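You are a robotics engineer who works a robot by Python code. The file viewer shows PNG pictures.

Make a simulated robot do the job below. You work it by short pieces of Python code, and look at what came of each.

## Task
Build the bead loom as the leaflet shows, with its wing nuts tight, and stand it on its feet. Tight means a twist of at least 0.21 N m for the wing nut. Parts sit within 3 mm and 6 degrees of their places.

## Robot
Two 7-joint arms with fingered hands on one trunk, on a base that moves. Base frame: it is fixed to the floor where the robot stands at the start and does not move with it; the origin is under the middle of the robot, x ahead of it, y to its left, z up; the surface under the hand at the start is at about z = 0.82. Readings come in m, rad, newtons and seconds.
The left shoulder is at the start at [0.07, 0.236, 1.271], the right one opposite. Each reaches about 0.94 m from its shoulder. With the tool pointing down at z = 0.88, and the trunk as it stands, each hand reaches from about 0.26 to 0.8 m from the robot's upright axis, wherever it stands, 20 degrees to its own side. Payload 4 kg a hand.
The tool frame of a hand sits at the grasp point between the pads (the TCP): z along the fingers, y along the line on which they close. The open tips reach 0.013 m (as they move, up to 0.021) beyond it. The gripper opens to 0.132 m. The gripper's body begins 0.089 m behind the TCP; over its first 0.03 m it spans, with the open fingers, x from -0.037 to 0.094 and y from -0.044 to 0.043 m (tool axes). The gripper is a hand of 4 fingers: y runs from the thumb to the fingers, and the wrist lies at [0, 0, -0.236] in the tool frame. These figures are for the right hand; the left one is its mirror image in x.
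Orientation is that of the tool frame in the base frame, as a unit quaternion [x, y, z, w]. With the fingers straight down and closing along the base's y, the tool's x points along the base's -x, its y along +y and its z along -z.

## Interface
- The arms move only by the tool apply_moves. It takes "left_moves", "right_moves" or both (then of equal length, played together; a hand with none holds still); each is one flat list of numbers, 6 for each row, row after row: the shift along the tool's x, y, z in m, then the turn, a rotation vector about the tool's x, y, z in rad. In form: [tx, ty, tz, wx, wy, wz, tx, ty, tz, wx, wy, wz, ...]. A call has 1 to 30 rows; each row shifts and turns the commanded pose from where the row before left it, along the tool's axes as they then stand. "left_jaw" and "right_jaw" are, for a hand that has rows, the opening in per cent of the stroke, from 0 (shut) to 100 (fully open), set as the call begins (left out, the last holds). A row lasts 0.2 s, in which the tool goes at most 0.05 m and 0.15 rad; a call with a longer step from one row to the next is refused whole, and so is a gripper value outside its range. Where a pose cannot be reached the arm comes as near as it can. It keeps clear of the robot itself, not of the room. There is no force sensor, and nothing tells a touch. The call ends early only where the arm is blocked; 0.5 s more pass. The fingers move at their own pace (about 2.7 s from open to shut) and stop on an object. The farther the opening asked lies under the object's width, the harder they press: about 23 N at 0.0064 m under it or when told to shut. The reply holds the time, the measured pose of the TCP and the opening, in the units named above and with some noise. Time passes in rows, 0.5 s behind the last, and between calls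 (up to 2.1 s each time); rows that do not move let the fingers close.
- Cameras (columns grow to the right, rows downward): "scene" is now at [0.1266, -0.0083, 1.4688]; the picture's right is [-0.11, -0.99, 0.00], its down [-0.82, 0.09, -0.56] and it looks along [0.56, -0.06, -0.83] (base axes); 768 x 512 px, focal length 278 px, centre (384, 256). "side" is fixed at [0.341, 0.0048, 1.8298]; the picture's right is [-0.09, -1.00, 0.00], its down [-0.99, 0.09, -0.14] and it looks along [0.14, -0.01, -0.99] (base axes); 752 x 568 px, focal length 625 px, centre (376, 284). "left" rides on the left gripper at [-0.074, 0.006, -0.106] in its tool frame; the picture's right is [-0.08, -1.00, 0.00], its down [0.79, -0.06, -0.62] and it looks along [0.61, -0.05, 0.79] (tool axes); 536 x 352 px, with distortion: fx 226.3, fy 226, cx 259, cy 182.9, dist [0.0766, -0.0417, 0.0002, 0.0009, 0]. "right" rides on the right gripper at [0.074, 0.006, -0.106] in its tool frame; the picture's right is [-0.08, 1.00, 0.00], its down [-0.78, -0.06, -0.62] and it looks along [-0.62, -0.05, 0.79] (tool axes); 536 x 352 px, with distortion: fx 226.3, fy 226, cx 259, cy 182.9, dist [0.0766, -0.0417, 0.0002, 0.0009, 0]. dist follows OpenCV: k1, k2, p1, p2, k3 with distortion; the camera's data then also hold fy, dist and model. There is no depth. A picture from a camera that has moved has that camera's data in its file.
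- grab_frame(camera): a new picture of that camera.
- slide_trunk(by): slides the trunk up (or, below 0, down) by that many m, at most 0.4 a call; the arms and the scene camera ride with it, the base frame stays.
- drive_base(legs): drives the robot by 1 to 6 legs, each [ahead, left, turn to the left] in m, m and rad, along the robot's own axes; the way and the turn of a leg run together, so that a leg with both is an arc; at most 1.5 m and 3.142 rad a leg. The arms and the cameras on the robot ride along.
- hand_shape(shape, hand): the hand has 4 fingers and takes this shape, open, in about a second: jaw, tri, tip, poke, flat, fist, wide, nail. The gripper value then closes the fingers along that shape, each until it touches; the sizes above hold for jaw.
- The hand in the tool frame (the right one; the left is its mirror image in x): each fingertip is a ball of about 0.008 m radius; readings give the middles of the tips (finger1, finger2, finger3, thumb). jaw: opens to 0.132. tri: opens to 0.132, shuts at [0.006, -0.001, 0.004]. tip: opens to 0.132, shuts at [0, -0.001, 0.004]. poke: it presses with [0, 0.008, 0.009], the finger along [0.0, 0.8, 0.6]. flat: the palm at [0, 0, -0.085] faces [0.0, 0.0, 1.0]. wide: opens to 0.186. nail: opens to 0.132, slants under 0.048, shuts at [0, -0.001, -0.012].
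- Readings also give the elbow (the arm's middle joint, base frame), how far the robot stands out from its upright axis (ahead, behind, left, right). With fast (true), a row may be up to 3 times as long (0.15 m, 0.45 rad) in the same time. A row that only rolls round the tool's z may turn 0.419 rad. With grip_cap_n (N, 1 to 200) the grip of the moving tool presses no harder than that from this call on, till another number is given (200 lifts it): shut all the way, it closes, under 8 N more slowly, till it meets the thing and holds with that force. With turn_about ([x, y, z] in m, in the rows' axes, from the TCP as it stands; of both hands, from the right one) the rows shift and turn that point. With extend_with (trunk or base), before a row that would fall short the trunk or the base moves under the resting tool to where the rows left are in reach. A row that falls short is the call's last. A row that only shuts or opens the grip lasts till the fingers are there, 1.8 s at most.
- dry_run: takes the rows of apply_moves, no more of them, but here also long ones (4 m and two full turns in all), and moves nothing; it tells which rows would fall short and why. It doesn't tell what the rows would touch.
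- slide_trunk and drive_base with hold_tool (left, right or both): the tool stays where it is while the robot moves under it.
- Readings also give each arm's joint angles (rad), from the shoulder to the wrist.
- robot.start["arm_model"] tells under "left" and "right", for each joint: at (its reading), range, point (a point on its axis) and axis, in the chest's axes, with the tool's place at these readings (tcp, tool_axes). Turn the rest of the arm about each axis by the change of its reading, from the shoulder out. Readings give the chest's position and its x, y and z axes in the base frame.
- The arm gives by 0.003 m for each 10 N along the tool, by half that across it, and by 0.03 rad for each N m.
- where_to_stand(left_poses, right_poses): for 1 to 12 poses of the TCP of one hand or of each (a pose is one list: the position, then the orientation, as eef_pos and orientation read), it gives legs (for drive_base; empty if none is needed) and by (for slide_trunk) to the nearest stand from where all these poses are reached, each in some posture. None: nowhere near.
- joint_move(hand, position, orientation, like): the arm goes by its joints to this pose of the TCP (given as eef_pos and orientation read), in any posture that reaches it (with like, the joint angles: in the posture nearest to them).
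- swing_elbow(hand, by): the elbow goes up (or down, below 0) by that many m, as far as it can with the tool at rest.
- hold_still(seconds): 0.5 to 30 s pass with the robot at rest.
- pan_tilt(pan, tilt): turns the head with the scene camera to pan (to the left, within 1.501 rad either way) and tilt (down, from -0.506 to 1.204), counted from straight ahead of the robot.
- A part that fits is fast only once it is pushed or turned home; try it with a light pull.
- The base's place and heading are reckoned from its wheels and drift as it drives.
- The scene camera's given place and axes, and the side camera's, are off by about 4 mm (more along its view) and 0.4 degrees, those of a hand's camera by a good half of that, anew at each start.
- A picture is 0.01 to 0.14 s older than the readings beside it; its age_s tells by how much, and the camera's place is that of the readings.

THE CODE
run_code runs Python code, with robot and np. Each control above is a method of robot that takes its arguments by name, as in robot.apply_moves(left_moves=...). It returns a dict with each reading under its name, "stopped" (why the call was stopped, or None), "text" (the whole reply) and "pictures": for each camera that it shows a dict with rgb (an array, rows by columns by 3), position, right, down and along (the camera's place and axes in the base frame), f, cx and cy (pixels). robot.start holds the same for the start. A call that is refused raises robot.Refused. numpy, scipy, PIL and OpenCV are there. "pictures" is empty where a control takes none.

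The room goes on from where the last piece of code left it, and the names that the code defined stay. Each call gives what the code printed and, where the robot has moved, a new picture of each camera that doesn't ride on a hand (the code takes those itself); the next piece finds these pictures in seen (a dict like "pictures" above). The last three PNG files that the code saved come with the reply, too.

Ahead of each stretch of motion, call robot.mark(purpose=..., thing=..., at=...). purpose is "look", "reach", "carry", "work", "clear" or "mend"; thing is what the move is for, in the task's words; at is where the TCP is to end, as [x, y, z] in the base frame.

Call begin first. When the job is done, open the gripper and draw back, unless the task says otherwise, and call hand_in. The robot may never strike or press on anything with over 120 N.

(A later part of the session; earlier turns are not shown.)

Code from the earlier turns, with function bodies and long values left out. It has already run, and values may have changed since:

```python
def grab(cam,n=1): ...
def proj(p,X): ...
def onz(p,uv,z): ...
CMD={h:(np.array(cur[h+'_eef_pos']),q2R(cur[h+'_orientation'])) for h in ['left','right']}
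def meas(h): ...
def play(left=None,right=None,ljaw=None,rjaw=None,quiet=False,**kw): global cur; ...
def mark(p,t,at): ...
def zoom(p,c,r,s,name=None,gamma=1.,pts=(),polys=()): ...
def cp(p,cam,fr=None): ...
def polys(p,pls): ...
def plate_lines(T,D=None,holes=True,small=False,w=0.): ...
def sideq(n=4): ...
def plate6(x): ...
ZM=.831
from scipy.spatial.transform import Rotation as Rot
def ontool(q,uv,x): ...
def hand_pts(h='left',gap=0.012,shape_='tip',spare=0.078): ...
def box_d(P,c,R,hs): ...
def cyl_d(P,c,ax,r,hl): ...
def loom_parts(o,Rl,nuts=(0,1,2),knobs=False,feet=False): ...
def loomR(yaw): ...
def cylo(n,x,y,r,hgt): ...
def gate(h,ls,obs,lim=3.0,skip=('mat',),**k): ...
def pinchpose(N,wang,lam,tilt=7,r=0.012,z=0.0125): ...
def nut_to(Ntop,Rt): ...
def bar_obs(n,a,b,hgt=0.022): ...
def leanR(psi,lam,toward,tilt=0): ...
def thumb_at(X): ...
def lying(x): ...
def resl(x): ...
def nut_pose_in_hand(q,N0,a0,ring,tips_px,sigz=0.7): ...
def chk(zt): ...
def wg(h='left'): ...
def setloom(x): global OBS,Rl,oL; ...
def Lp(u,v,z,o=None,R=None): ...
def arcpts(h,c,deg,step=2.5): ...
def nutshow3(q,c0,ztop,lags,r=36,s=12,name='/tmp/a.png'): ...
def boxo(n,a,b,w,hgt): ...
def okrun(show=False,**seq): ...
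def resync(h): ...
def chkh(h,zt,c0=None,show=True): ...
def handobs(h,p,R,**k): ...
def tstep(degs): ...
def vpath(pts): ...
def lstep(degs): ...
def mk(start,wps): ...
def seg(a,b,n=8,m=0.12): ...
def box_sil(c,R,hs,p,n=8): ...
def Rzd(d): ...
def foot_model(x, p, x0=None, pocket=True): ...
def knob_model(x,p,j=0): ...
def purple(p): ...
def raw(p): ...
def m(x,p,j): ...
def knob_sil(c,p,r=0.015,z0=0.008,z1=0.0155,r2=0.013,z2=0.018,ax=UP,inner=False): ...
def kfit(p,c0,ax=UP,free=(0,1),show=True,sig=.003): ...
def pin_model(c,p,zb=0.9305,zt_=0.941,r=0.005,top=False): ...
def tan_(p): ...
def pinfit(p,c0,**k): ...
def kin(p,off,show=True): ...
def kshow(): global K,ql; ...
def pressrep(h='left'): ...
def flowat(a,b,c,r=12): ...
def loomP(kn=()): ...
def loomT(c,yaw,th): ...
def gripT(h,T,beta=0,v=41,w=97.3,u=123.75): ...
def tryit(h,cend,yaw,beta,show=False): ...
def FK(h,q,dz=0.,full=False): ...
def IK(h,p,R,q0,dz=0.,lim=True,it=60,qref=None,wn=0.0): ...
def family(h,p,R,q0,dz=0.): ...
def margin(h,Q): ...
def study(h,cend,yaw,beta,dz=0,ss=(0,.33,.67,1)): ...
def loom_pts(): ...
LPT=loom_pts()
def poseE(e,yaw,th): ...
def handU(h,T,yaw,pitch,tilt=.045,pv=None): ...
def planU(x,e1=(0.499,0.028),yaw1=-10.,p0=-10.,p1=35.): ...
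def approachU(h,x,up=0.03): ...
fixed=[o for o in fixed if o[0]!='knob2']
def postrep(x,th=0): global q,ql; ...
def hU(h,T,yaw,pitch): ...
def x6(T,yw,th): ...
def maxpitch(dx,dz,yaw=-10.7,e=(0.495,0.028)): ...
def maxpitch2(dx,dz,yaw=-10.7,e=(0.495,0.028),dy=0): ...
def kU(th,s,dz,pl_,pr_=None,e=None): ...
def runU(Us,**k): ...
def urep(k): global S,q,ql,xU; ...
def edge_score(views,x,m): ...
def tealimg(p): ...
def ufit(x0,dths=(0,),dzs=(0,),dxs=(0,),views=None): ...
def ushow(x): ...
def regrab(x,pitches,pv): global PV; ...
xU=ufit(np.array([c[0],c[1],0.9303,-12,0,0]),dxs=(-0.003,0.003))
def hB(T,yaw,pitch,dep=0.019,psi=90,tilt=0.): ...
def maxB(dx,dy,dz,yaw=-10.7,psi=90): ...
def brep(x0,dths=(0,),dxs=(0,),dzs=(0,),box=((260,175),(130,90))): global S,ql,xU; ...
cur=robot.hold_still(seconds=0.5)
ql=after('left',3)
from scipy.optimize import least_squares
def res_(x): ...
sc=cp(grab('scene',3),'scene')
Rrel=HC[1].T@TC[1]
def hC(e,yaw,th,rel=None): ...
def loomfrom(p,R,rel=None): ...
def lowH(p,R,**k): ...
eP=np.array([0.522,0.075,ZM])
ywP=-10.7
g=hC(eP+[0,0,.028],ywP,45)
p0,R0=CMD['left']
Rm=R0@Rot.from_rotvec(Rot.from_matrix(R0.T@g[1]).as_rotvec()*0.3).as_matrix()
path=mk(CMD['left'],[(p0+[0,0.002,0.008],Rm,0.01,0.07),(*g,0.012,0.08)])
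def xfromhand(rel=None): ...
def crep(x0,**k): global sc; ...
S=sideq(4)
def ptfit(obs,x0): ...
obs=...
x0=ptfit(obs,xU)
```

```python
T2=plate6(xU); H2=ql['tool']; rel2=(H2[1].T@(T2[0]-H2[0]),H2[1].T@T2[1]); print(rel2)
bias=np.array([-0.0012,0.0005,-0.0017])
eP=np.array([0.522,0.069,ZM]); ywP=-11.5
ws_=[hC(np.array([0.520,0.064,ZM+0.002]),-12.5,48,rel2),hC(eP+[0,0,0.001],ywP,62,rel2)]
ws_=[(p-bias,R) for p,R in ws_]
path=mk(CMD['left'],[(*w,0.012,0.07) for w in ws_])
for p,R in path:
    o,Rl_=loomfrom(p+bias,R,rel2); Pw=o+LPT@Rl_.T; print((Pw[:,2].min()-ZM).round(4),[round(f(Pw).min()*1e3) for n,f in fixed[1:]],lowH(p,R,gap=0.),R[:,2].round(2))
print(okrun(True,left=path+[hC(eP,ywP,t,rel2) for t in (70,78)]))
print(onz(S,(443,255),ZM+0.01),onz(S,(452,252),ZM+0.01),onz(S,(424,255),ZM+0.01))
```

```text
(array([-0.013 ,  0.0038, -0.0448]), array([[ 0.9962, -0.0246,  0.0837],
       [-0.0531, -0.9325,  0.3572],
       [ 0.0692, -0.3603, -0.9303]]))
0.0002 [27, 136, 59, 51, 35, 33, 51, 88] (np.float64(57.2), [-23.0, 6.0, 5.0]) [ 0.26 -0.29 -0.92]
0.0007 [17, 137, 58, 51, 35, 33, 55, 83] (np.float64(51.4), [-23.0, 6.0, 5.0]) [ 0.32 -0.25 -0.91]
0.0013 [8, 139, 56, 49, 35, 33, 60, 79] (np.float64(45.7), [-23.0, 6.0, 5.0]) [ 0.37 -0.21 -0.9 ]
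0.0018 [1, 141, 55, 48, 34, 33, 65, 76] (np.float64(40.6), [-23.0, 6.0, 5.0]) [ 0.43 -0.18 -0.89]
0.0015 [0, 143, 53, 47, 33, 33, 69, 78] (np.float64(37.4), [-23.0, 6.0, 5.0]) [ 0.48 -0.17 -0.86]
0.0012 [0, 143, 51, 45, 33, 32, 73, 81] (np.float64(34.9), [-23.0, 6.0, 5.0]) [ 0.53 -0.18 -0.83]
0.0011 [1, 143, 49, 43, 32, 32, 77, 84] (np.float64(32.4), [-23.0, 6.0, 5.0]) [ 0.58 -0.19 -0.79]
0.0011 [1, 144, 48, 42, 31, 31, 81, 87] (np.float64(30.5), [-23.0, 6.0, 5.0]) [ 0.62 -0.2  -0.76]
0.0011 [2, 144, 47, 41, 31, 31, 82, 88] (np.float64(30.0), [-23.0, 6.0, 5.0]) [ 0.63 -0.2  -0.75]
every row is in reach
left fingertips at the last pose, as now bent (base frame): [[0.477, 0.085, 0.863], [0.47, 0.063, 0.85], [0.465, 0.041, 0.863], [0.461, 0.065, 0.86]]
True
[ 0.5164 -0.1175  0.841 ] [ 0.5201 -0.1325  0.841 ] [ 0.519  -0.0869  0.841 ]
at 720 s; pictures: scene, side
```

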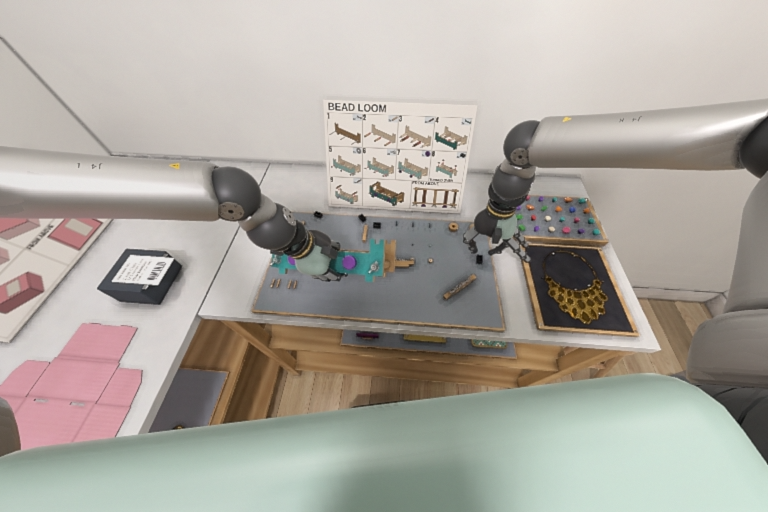

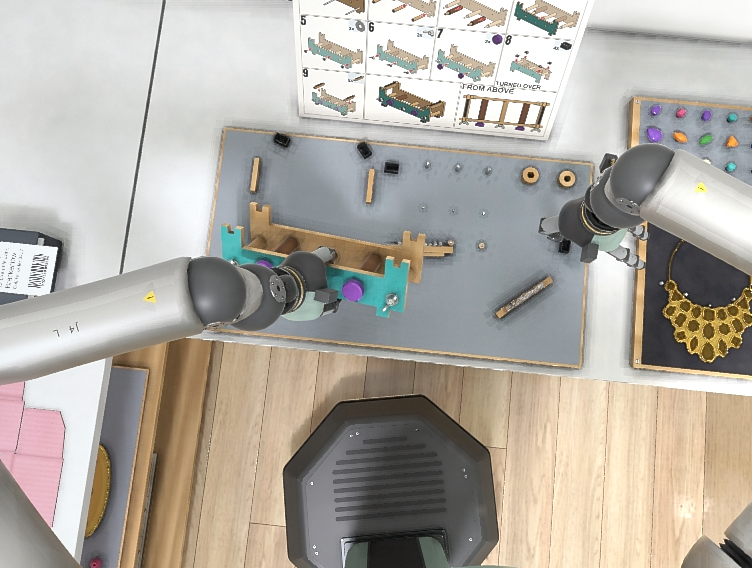

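```python
mark('carry','bead loom',path[-1][0])
play(left=path)
x0=xfromhand(rel2); print(x0.round(4))
crep(x0,dths=(-5,0,5))
zoom(S,(330,272),(130,70),6,'/tmp/b.png',gamma=0.8,polys=polys(S,plate_lines(plate6(xU),small=True)+plate_lines(plate6(xU),w=-0.09)))
```

```text
left t=722.2 pos [0.4787 0.0607 0.8761] err mm [-0.2 -0.3 -1.4] rot mrad [-5.3  6.3  4.8] open 0.0004 q [1.642, 0.442, -2.208, 2.243, -0.81, -1.005, -0.297]
[  0.4517   0.0828   0.9073 -11.0008   1.077   -0.0079]
  psi cmd 74.5 rot err [-6.   5.8  6.5] pos err [-0.3  0.7 -1.7] tips [-0.9  6.5  7.3  0.2  3.1 -4.6]
[258, 257, 257]
x [  0.4491   0.0821   0.9099 -10.7251   1.0082   0.0059] tilt [57.8  0.3] edge [0.5151 0.0702 0.8298] open 0.0004
tips (u,v,depth) [[-7.2, -8.1, -50.3], [14.2, -19.6, -51.0], [38.4, -7.5, -47.8], [14.5, -12.9, -40.6]]
lowest [ 0.4934 -0.0467  0.8293] u axis [-0.183 -0.983 -0.005]
tabs [[0.5353, 0.1783, 0.8303], [0.4525, 0.1935, 0.8834], [0.4949, -0.038, 0.8293], [0.4121, -0.0228, 0.8823]]
rel [-10.6   3.4 -48.2] [-11.1 -12.6   0.9] [[-0.0224, -0.0031, 0.0014], [-0.0009, 0.0065, 0.0073], [0.0231, -0.0054, 0.0027], [0.0002, 0.0031, -0.0046]]
at 724 s; pictures: scene, side, a.png, c.png, b.png
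```

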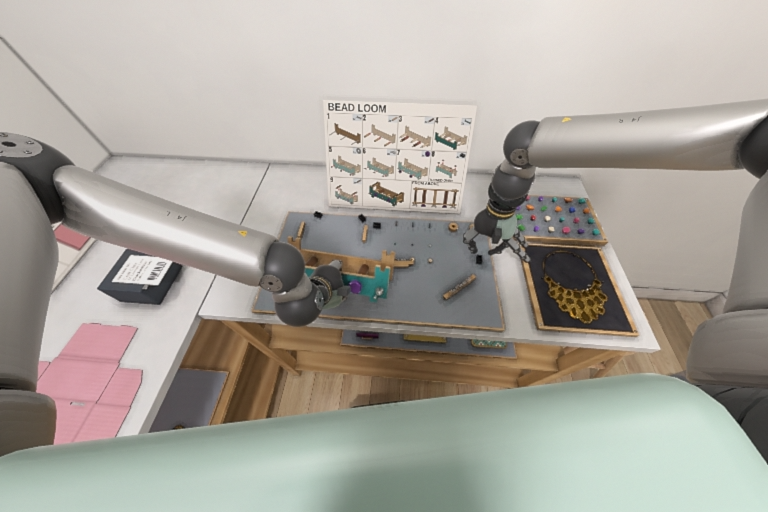

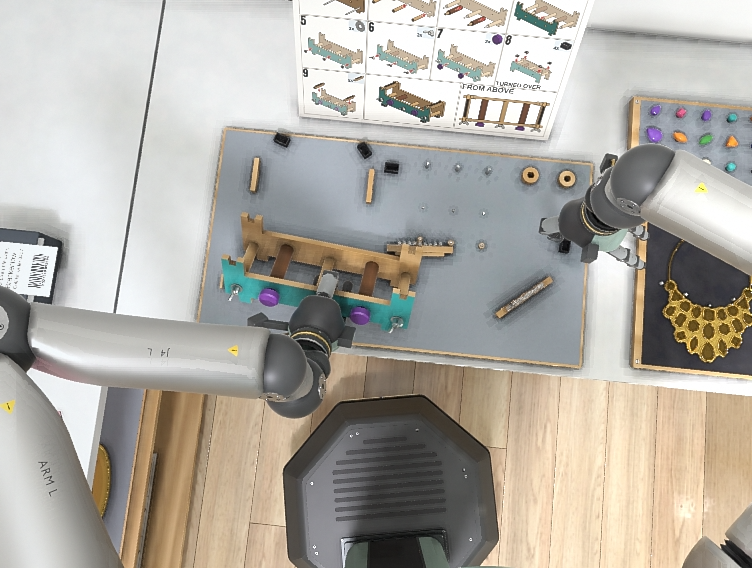

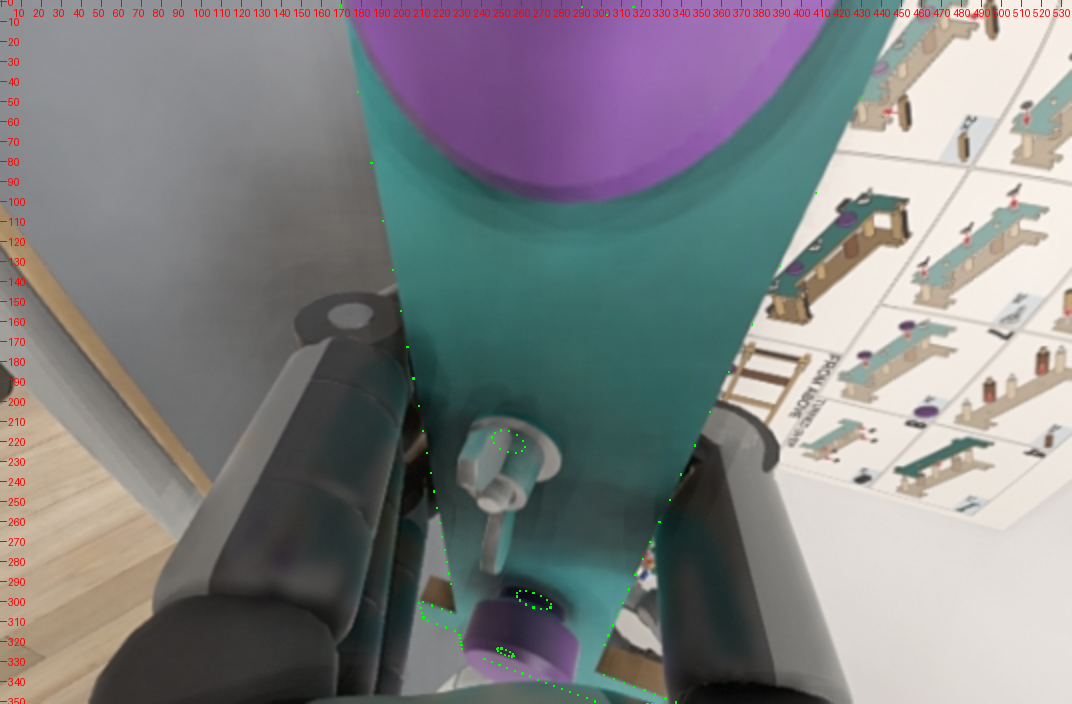

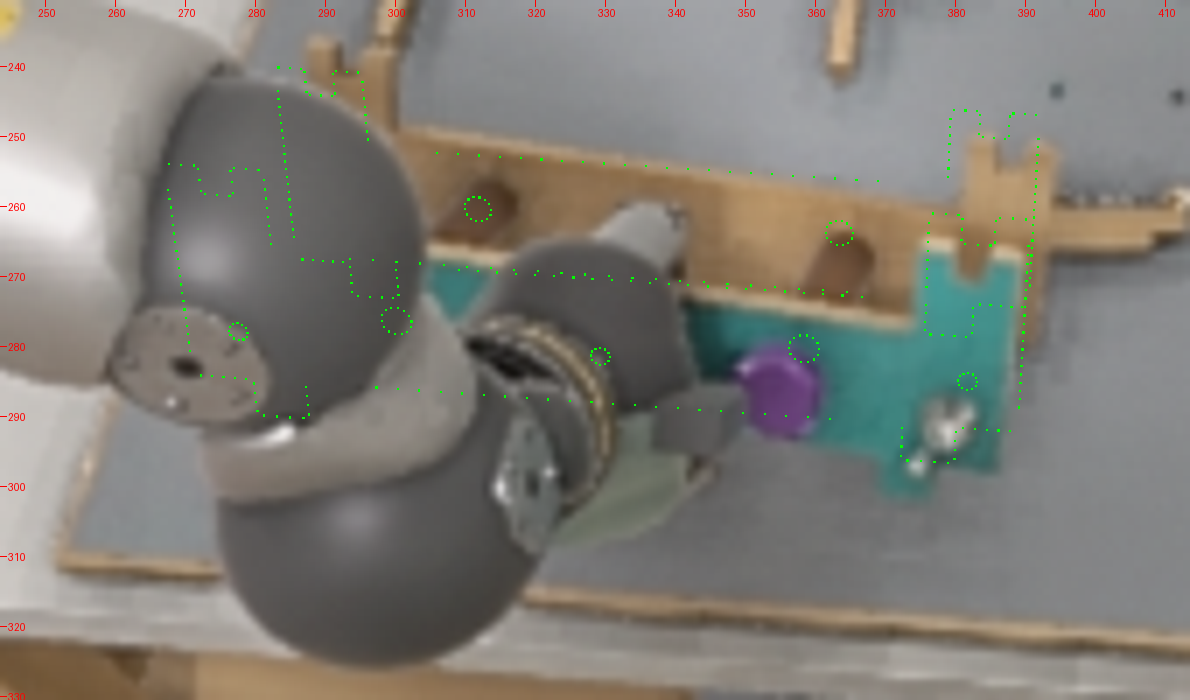

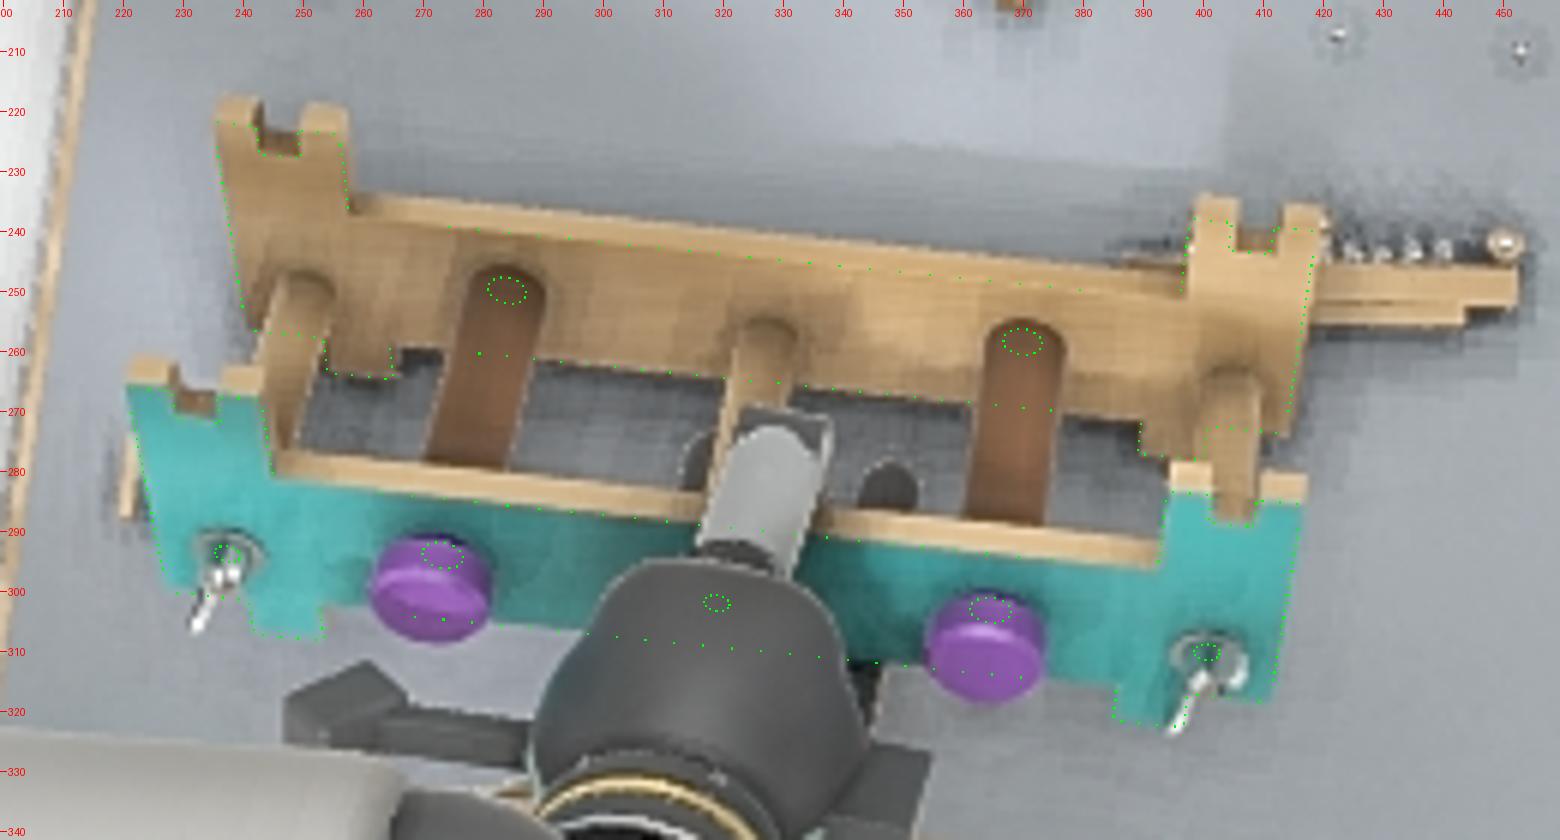

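```python
crep(xU+[0,0,0,-6,0,0],dths=(-5,0,5))
zoom(S,(330,272),(130,70),6,'/tmp/b.png',gamma=0.8,polys=polys(S,plate_lines(plate6(xU),small=True)+plate_lines(plate6(xU),w=-0.09)))
```

```text
psi cmd 74.5 rot err [0.3 7.1 5. ] pos err [-0.6  0.6 -1.9] tips [-0.9  6.5  7.3  0.2  3.1 -4.6]
[231, 231, 231]
x [  0.4468   0.0869   0.9116 -16.3308   1.0065   0.0062] tilt [57.7  0.4] edge [0.5112 0.0686 0.8314] open 0.0004
tips (u,v,depth) [[-6.7, -8.3, -53.2], [15.1, -18.8, -55.8], [38.8, -5.5, -54.6], [15.9, -12.0, -45.4]]
lowest [ 0.4782 -0.0456  0.8309] u axis [-0.278 -0.96  -0.005]
tabs [[0.5419, 0.1743, 0.8319], [0.461, 0.1974, 0.8852], [0.4806, -0.037, 0.8308], [0.3998, -0.0139, 0.884]]
rel [-14.9   4.7 -51.8] [-10.7 -17.6  -1.3] [[-0.0224, -0.0031, 0.0014], [-0.0009, 0.0065, 0.0073], [0.0231, -0.0054, 0.0027], [0.0002, 0.0031, -0.0046]]
at 724 s; pictures: a.png, c.png, b.png
```

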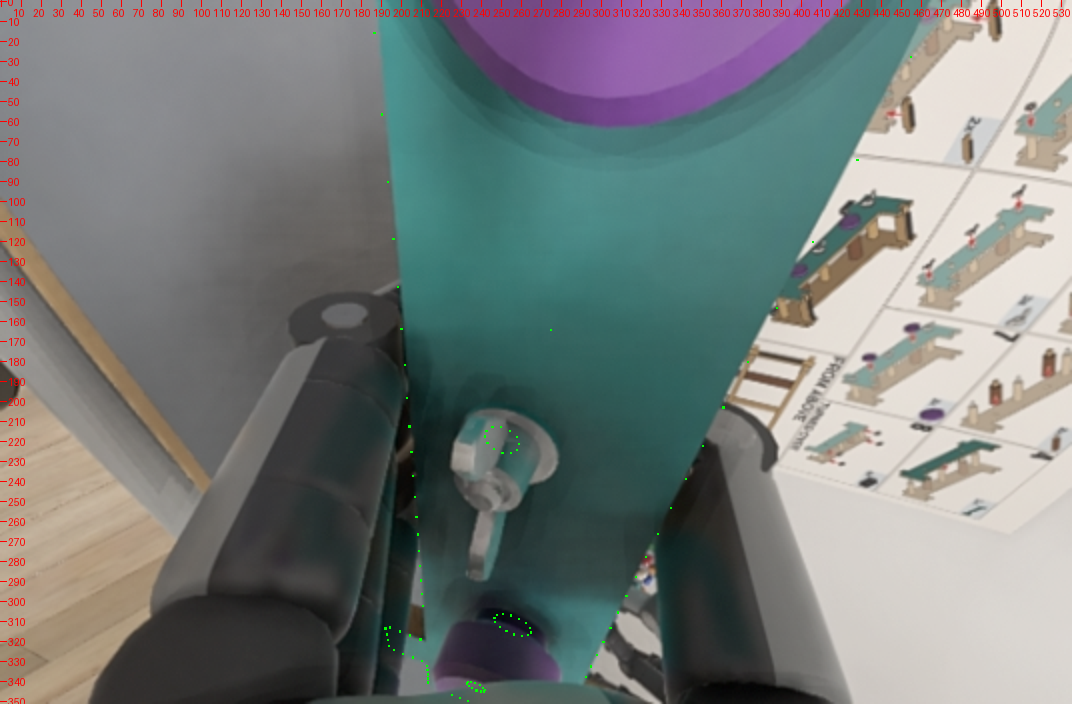

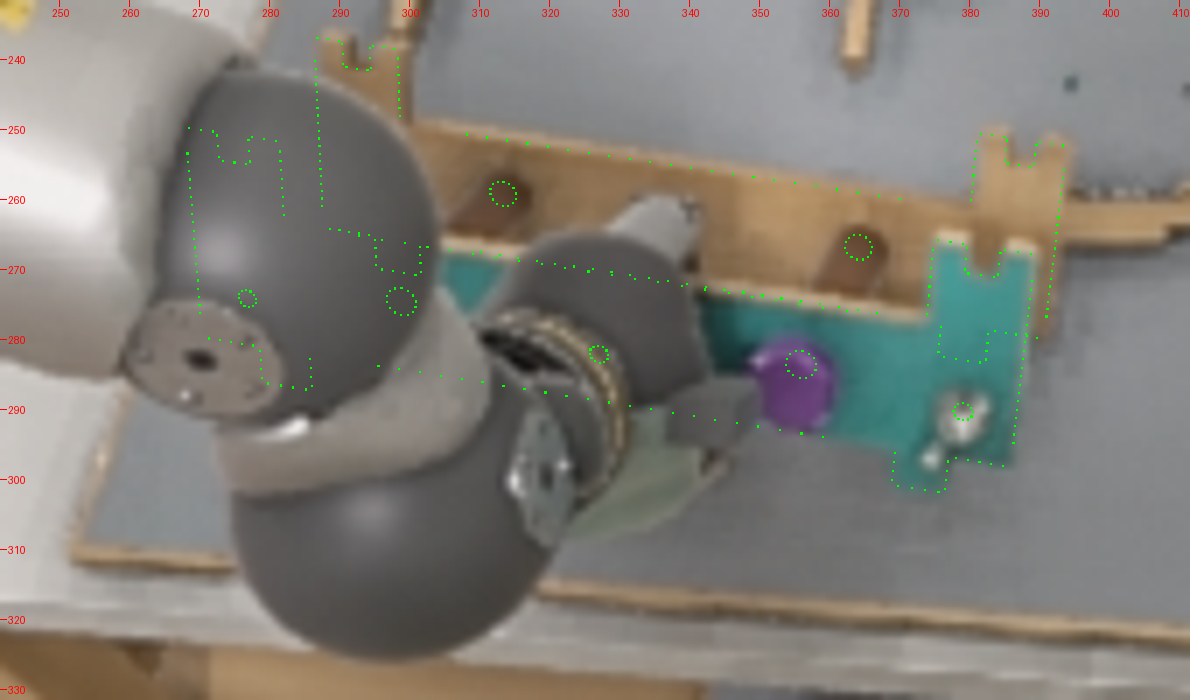

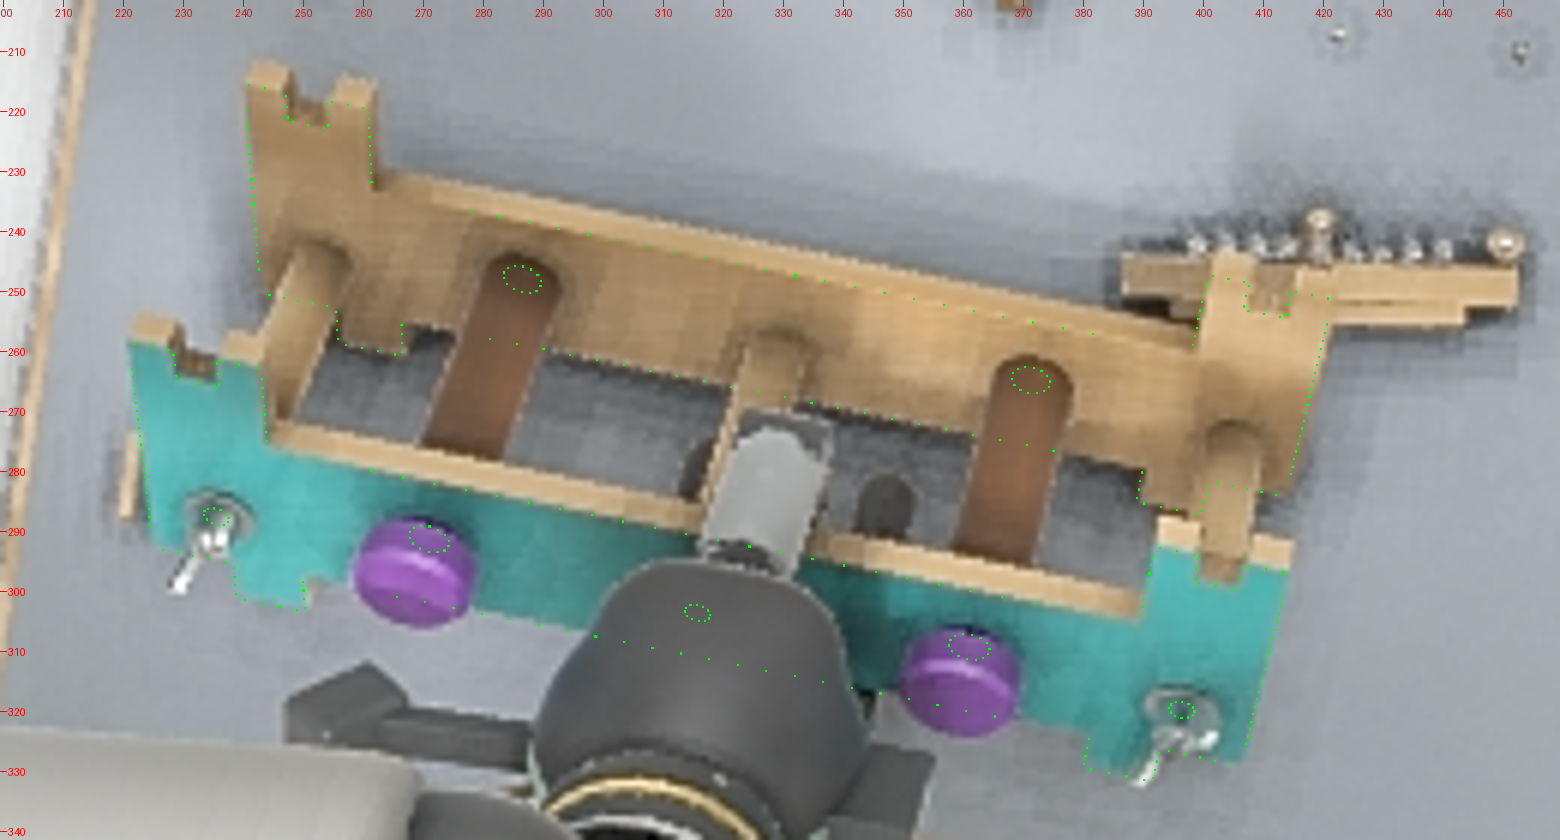

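```python
T3=plate6(xU); H3=ql['tool']; rel3=(H3[1].T@(T3[0]-H3[0]),H3[1].T@T3[1])
FT=[(3.2,[(3.2,5.3),(18,-14),(33,-43),(24,-92)]),(30,[(30,4.7),(43,-16),(51,-47),(24,-92)]),(78,[(78,4),(69,-23),(56,-52),(24,-92)])]
TT=[(7,[(-7,3),(-19,-16),(-42,-40),(-30,-92)]),(32,[(-32,3.7),(-39,-18),(-57,-47),(-30,-92)]),(76,[(-76,4),(-70,-21),(-68,-53),(-30,-92)])]
def chain_at(T,y):
    ys=[t[0] for t in T]; A=np.array([t[1] for t in T],float)
    return np.array([[np.interp(y,ys,A[:,i,j]) for j in (0,1)] for i in range(4)])
def jaw_pts(gap,h='left'):
    out=[];lab=[]
    for nm,C,rs,x in [('f1',chain_at(FT,gap*500+7.5),(8,10,11.5,11.5),-23),('f2',chain_at(FT,gap*500+7.5),(8,10,11.5,11.5),0),('f3',chain_at(FT,gap*500+7.5),(8,10,11.5,11.5),23),('th',chain_at(TT,gap*500+10),(8.8,11,12.5,13),0)]:
        for i in range(3):
            for k in np.linspace(0,1,12): p=C[i]*(1-k)+C[i+1]*k; out.append((x,p[0],p[1],rs[i]*(1-k)+rs[i+1]*k)); lab.append('%s.%d'%(nm,i))
    H=hand_pts('left'); B=H[112-28:]; B=B[B[:,2]<-0.0925]
    out=np.r_[np.array(out)*1e-3,B]; lab+=['body']*len(B)
    if h=='right': out[:,0]*=-1
    return out,np.array(lab)
def settle(p,R,gap,e,yaw,th0=50):
    H,lab=jaw_pts(gap); P=p+H[:,:3]@R.T; f=np.char.startswith(lab,'f')
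    for th in np.arange(90,th0-.1,-0.5):
        ob=loom_parts(*poseE(e,yaw,th),knobs=True); best=(1,)
        for n,fn in ob:
            d=fn(P[f])-H[f,3]; i=np.argmin(d)
            if d[i]<best[0]: best=(d[i],n,lab[f][i],fn,P[f][i])
        if best[0]>-0.0005: break
    g=np.array([(best[3](best[4][None]+np.eye(3)[k]*1e-4)-best[3](best[4][None]))[0] for k in range(3)])*1e4
    oth=min((round((fn(P[~f])-H[~f,3]).min()*1e3,1),n,lab[~f][np.argmin(fn(P[~f])-H[~f,3])]) for n,fn in ob)
    return th,round(best[0]*1e3,1),best[1],str(best[2]),'slope',round(np.degrees(np.arctan2(-g@loomR(yaw)[:,1],-g[2]))),'low',round(((P[:,2]-H[:,3]).min()-ZM)*1e3,1),oth
eP=np.array([0.529,0.074,ZM]); ywP=-10.2
g=hC(eP,ywP,59,rel3); print(g[0],g[1][:,2],g[1][:,0])
fw=loomR(ywP)[:,1]
for gap,dz,df in [(0,0,0),(.02,0,0),(.04,0,0),(.06,0,0),(.08,.004,0),(.10,.010,0),(.12,.016,0),(.132,.02,0),(.132,.02,-.01),(.132,.02,-.02),(.132,.02,-.03)]:
    print(gap,dz,df,settle(g[0]+[0,0,dz]+fw*df,g[1],gap,eP,ywP))
```

```text
[0.496  0.0639 0.8747] [ 0.6543 -0.1359 -0.7439] [-0.1766 -0.984   0.0244]
0 0 0 (np.float64(56.0), np.float64(-0.1), 'nut1', 'f1.2', 'slope', 65, 'low', np.float64(26.2), (np.float64(-3.6), 'teal', np.str_('th.2')))
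0.02 0 0 (np.float64(57.5), np.float64(0.1), 'nut1', 'f1.2', 'slope', 70, 'low', np.float64(19.7), (np.float64(0.1), 'spacer1', np.str_('th.0')))
0.04 0 0 (np.float64(59.5), np.float64(-0.3), 'nut1', 'f1.2', 'slope', 78, 'low', np.float64(13.2), (np.float64(6.5), 'spacer1', np.str_('th.0')))
0.06 0 0 (np.float64(60.0), np.float64(0.1), 'nut1', 'f1.2', 'slope', 81, 'low', np.float64(6.6), (np.float64(11.2), 'teal', np.str_('th.2')))
0.08 0.004 0 (np.float64(60.0), np.float64(0.2), 'nut1', 'f1.2', 'slope', 78, 'low', np.float64(4.1), (np.float64(14.8), 'wood', np.str_('th.0')))
0.1 0.01 0 (np.float64(60.5), np.float64(-0.4), 'nut1', 'f1.2', 'slope', 89, 'low', np.float64(3.5), (np.float64(21.6), 'nut1', np.str_('body')))
0.12 0.016 0 (np.float64(60.5), np.float64(0.1), 'nut1', 'f1.2', 'slope', 96, 'low', np.float64(2.9), (np.float64(25.5), 'pin', np.str_('body')))
0.132 0.02 0 (np.float64(61.0), np.float64(-0.2), 'nut1', 'f1.2', 'slope', 97, 'low', np.float64(3.0), (np.float64(27.9), 'pin', np.str_('body')))
0.132 0.02 -0.01 (np.float64(67.5), np.float64(-0.2), 'nut1', 'f1.1', 'slope', 66, 'low', np.float64(3.0), (np.float64(34.1), 'pin', np.str_('body')))
0.132 0.02 -0.02 (np.float64(73.5), np.float64(0.1), 'nut1', 'f1.1', 'slope', 70, 'low', np.float64(3.0), (np.float64(40.4), 'wood', np.str_('th.0')))
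0.132 0.02 -0.03 (np.float64(80.5), np.float64(0.1), 'nut1', 'f1.0', 'slope', 73, 'low', np.float64(3.0), (np.float64(39.9), 'wood', np.str_('th.0')))
at 724 s; pictures: none, as the robot has not moved
```

```python
for gap,dz,df in [(.02,0,-.004),(.04,0,-.008),(.06,0.0,-.012),(.075,.003,-.016),(.075,.003,-.024),(.075,.003,-.032),(.075,.003,-.04),(.075,.003,-.048),(.075,.002,-.056),(.075,.002,-.064),(.075,.002,-.072),(.075,.002,-.08)]:
    print(gap,dz,df,*settle(g[0]+[0,0,dz]+fw*df,g[1],gap,eP,ywP))
ls=[g,(g[0]-fw*0.04,g[1]),(g[0]-fw*0.08,g[1]),(g[0]-fw*0.11+[0,0,.04],g[1])]
print(okrun(True,left=ls))
```

```text
0.02 0 -0.004 59.5 0.3 nut1 f1.2 slope 65 low 19.7 (np.float64(-0.2), 'spacer1', np.str_('th.0'))
0.04 0 -0.008 64.5 -0.4 nut1 f1.2 slope 75 low 13.2 (np.float64(6.1), 'spacer1', np.str_('th.0'))
0.06 0.0 -0.012 68.5 -0.3 nut1 f1.2 slope 85 low 6.6 (np.float64(14.2), 'spacer1', np.str_('th.0'))
0.075 0.003 -0.016 72.0 -0.4 nut1 f1.2 slope 86 low 4.7 (np.float64(14.1), 'wood', np.str_('th.0'))
0.075 0.003 -0.024 75.0 0.0 nut1 f1.1 slope 47 low 4.7 (np.float64(17.8), 'wood', np.str_('th.0'))
0.075 0.003 -0.032 78.0 0.3 nut1 f1.1 slope 46 low 4.7 (np.float64(21.9), 'wood', np.str_('th.0'))
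0.075 0.003 -0.04 81.5 -0.1 nut1 f1.1 slope 50 low 4.7 (np.float64(23.9), 'spacer1', np.str_('th.0'))
0.075 0.003 -0.048 84.0 0.3 nut1 f1.0 slope 33 low 4.7 (np.float64(24.9), 'spacer1', np.str_('th.0'))
0.075 0.002 -0.056 87.0 0.3 nut1 f1.0 slope 32 low 3.7 (np.float64(24.8), 'teal', np.str_('th.0'))
0.075 0.002 -0.064 90.0 -0.1 nut1 f1.0 slope 53 low 3.7 (np.float64(24.4), 'teal', np.str_('th.0'))
0.075 0.002 -0.072 90.0 7.0 nut1 f1.0 slope 72 low 3.7 (np.float64(18.4), 'teal', np.str_('th.0'))
0.075 0.002 -0.08 90.0 14.7 nut1 f1.0 slope 78 low 3.7 (np.float64(12.4), 'teal', np.str_('th.0'))
left hand would fall short: row 4 (row 4: joint 4, 5 at its end (1 is at the shoulder); short by 0.005 m and 0.0 rad; the last pose is in reach with the trunk moved by 0.05 m; with extend_with the robot looks for a place from which the rows are in reach)
left fingertips at the last pose, as now bent (base frame): [[0.395, 0.106, 0.915], [0.386, 0.083, 0.902], [0.387, 0.06, 0.915], [0.381, 0.085, 0.914]]
False
at 724 s; pictures: scene, side
```

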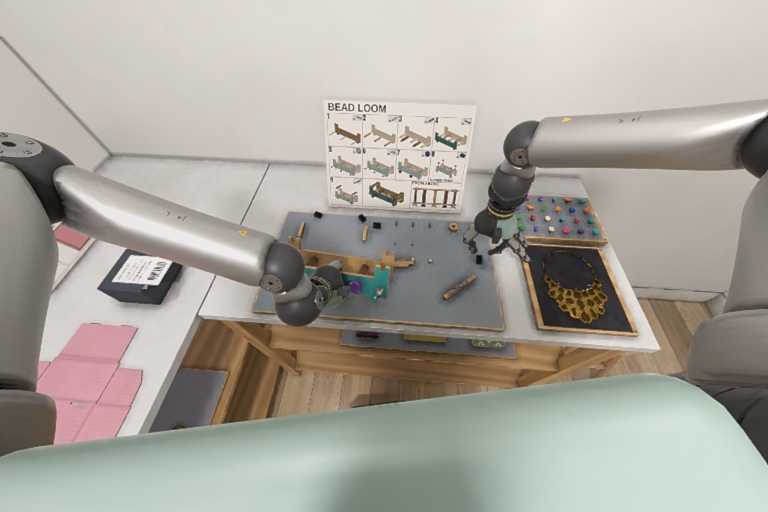

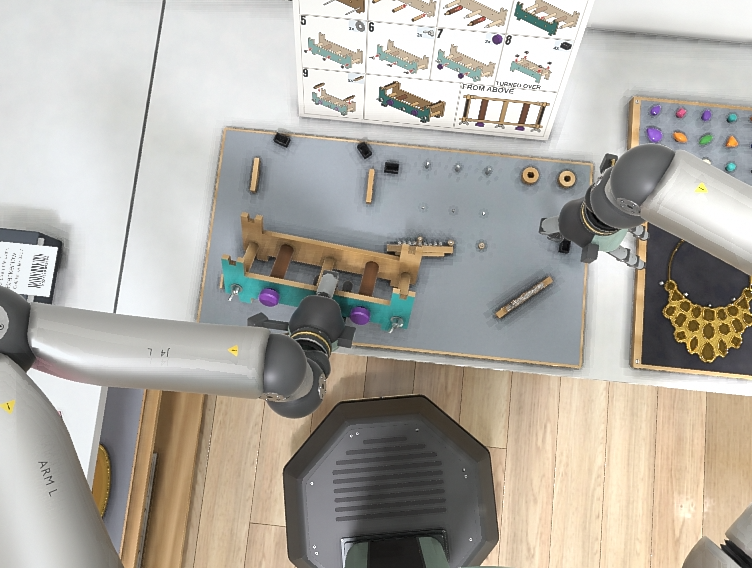

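```python
_lp=loom_parts
def loom_parts2(o,Rl,knobs=True):
    ob=[t for t in _lp(o,Rl,nuts=(0,2),knobs=True)]
    ob.append(('wing',lambda P,c=o+Rl@np.array([0,0,.1115]),hs=np.array([.016,.0018,.0075]):box_d(P,c,Rl,hs)))
    ob.append(('hub',lambda P,c=o+Rl@np.array([0,0,.106]):cyl_d(P,c,Rl[:,2],.0055,.006)))
    return ob
loom_parts=loom_parts2
for gap,dz,df in [(0,0,0),(.02,0,-.004),(.04,0,-.008),(.06,0.0,-.012),(.075,.003,-.016),(.075,.003,-.024),(.075,.003,-.032),(.075,.003,-.04),(.075,.003,-.048),(.075,.002,-.056),(.075,.002,-.064),(.075,.002,-.072),(.075,.002,-.08)]:
    print(gap,dz,df,*settle(g[0]+[0,0,dz]+fw*df,g[1],gap,eP,ywP))
loom_parts=_lp
S=sideq(2); zoom(S,(330,272),(130,70),4,'/tmp/b.png',gamma=0.8,polys=polys(S,plate_lines(plate6(xU),small=True)+plate_lines(plate6(xU),w=-0.09)))
```

```text
0 0 0 59.5 -0.1 teal f3.2 slope 58 low 26.2 (np.float64(-1.6), 'spacer1', np.str_('th.0'))
0.02 0 -0.004 64.5 0.2 teal f3.1 slope 26 low 19.7 (np.float64(1.4), 'spacer1', np.str_('th.0'))
0.04 0 -0.008 69.0 0.2 wing f2.2 slope 78 low 13.2 (np.float64(8.3), 'spacer1', np.str_('th.0'))
0.06 0.0 -0.012 73.0 -0.1 wing f2.2 slope 89 low 6.6 (np.float64(10.9), 'wood', np.str_('th.0'))
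0.075 0.003 -0.016 76.0 -0.1 teal f3.1 slope 45 low 4.7 (np.float64(10.4), 'wood', np.str_('th.0'))
0.075 0.003 -0.024 79.5 -0.2 teal f3.0 slope 36 low 4.7 (np.float64(13.5), 'wood', np.str_('th.0'))
0.075 0.003 -0.032 82.5 -0.2 teal f3.0 slope 33 low 4.7 (np.float64(17.5), 'wood', np.str_('th.0'))
0.075 0.003 -0.04 85.5 -0.1 teal f3.0 slope 33 low 4.7 (np.float64(21.8), 'wood', np.str_('th.0'))
0.075 0.003 -0.048 89.5 0.3 wing f2.0 slope 41 low 4.7 (np.float64(25.3), 'wood', np.str_('th.0'))
0.075 0.002 -0.056 90.0 5.0 wing f2.0 slope 39 low 3.7 (np.float64(28.3), 'spacer1', np.str_('th.0'))
0.075 0.002 -0.064 90.0 10.0 wing f2.0 slope 39 low 3.7 (np.float64(24.4), 'teal', np.str_('th.0'))
0.075 0.002 -0.072 90.0 14.9 wing f2.0 slope 38 low 3.7 (np.float64(18.4), 'teal', np.str_('th.0'))
0.075 0.002 -0.08 90.0 20.5 wing f2.0 slope 51 low 3.7 (np.float64(12.4), 'teal', np.str_('th.0'))
at 724 s; pictures: b.png
```

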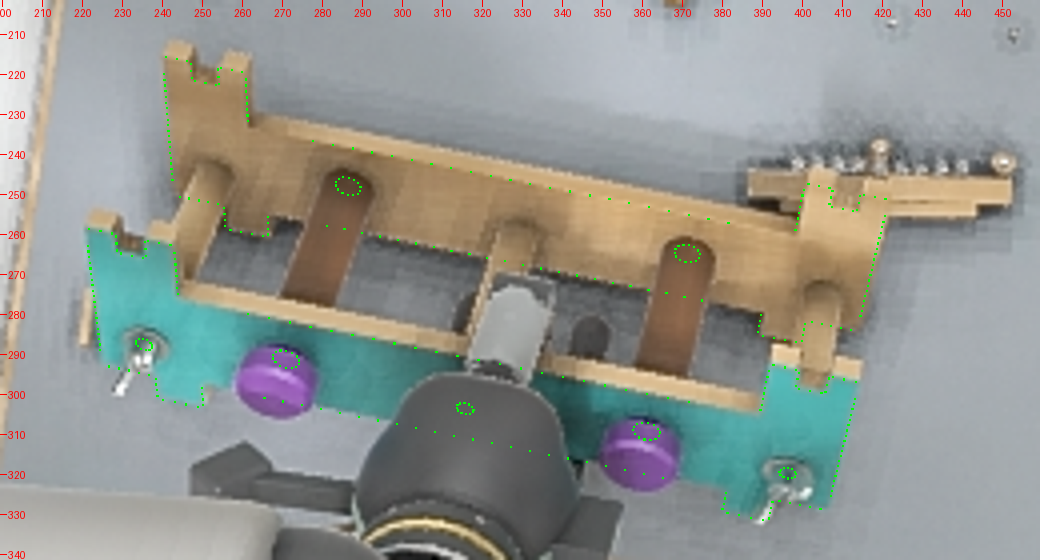

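```python
b2=np.array([-0.0005,0.0006,-0.0018])
path=mk(CMD['left'],[(g[0]-b2,g[1],0.008,0.04)])
assert okrun(left=path)
mark('carry','bead loom',path[-1][0])
play(left=path)
x0=xfromhand(rel3); print(x0.round(4))
crep(x0,dths=(-4,0,4))
S=sideq(2); zoom(S,(330,272),(130,70),5,'/tmp/b.png',gamma=0.8,polys=polys(S,plate_lines(plate6(xU),small=True)+plate_lines(plate6(xU),w=-0.09)))
```

```text
left t=725.4 pos [0.4965 0.0647 0.8755] err mm [-0.   1.4 -1. ] rot mrad [ 5.4  3.9 -5.9] open 0.0004 q [1.607, 0.389, -2.15, 2.178, -0.99, -1.009, -0.093]
[  0.462    0.087    0.9108 -10.688    1.0249   0.0056]
  psi cmd 81.1 rot err [ 6.2  2.7 -5.6] pos err [-0.3  1.4 -1.8] tips [ 0.   7.4  8.3 -0.4  4.3 -5.3]
[235, 235, 235]
x [  0.4623   0.0857   0.9098 -10.8293   1.0088   0.0047] tilt [57.8  0.3] edge [0.5283 0.0735 0.8297] open 0.0004
tips (u,v,depth) [[-8.7, -5.4, -52.7], [14.6, -19.2, -56.1], [37.9, -5.8, -52.7], [14.0, -12.5, -43.9]]
lowest [ 0.5063 -0.0433  0.8293] u axis [-0.186 -0.983 -0.004]
tabs [[0.5487, 0.1816, 0.8301], [0.466, 0.197, 0.8831], [0.5079, -0.0346, 0.8292], [0.4251, -0.0191, 0.8823]]
rel [-13.7   4.3 -51.1] [-11.7 -17.8  -1.4] [[-0.023, -0.0053, 0.0009], [0.0, 0.0074, 0.0083], [0.0236, -0.0041, 0.0017], [-0.0004, 0.0043, -0.0053]]
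at 727 s; pictures: scene, side, a.png, c.png, b.png
```

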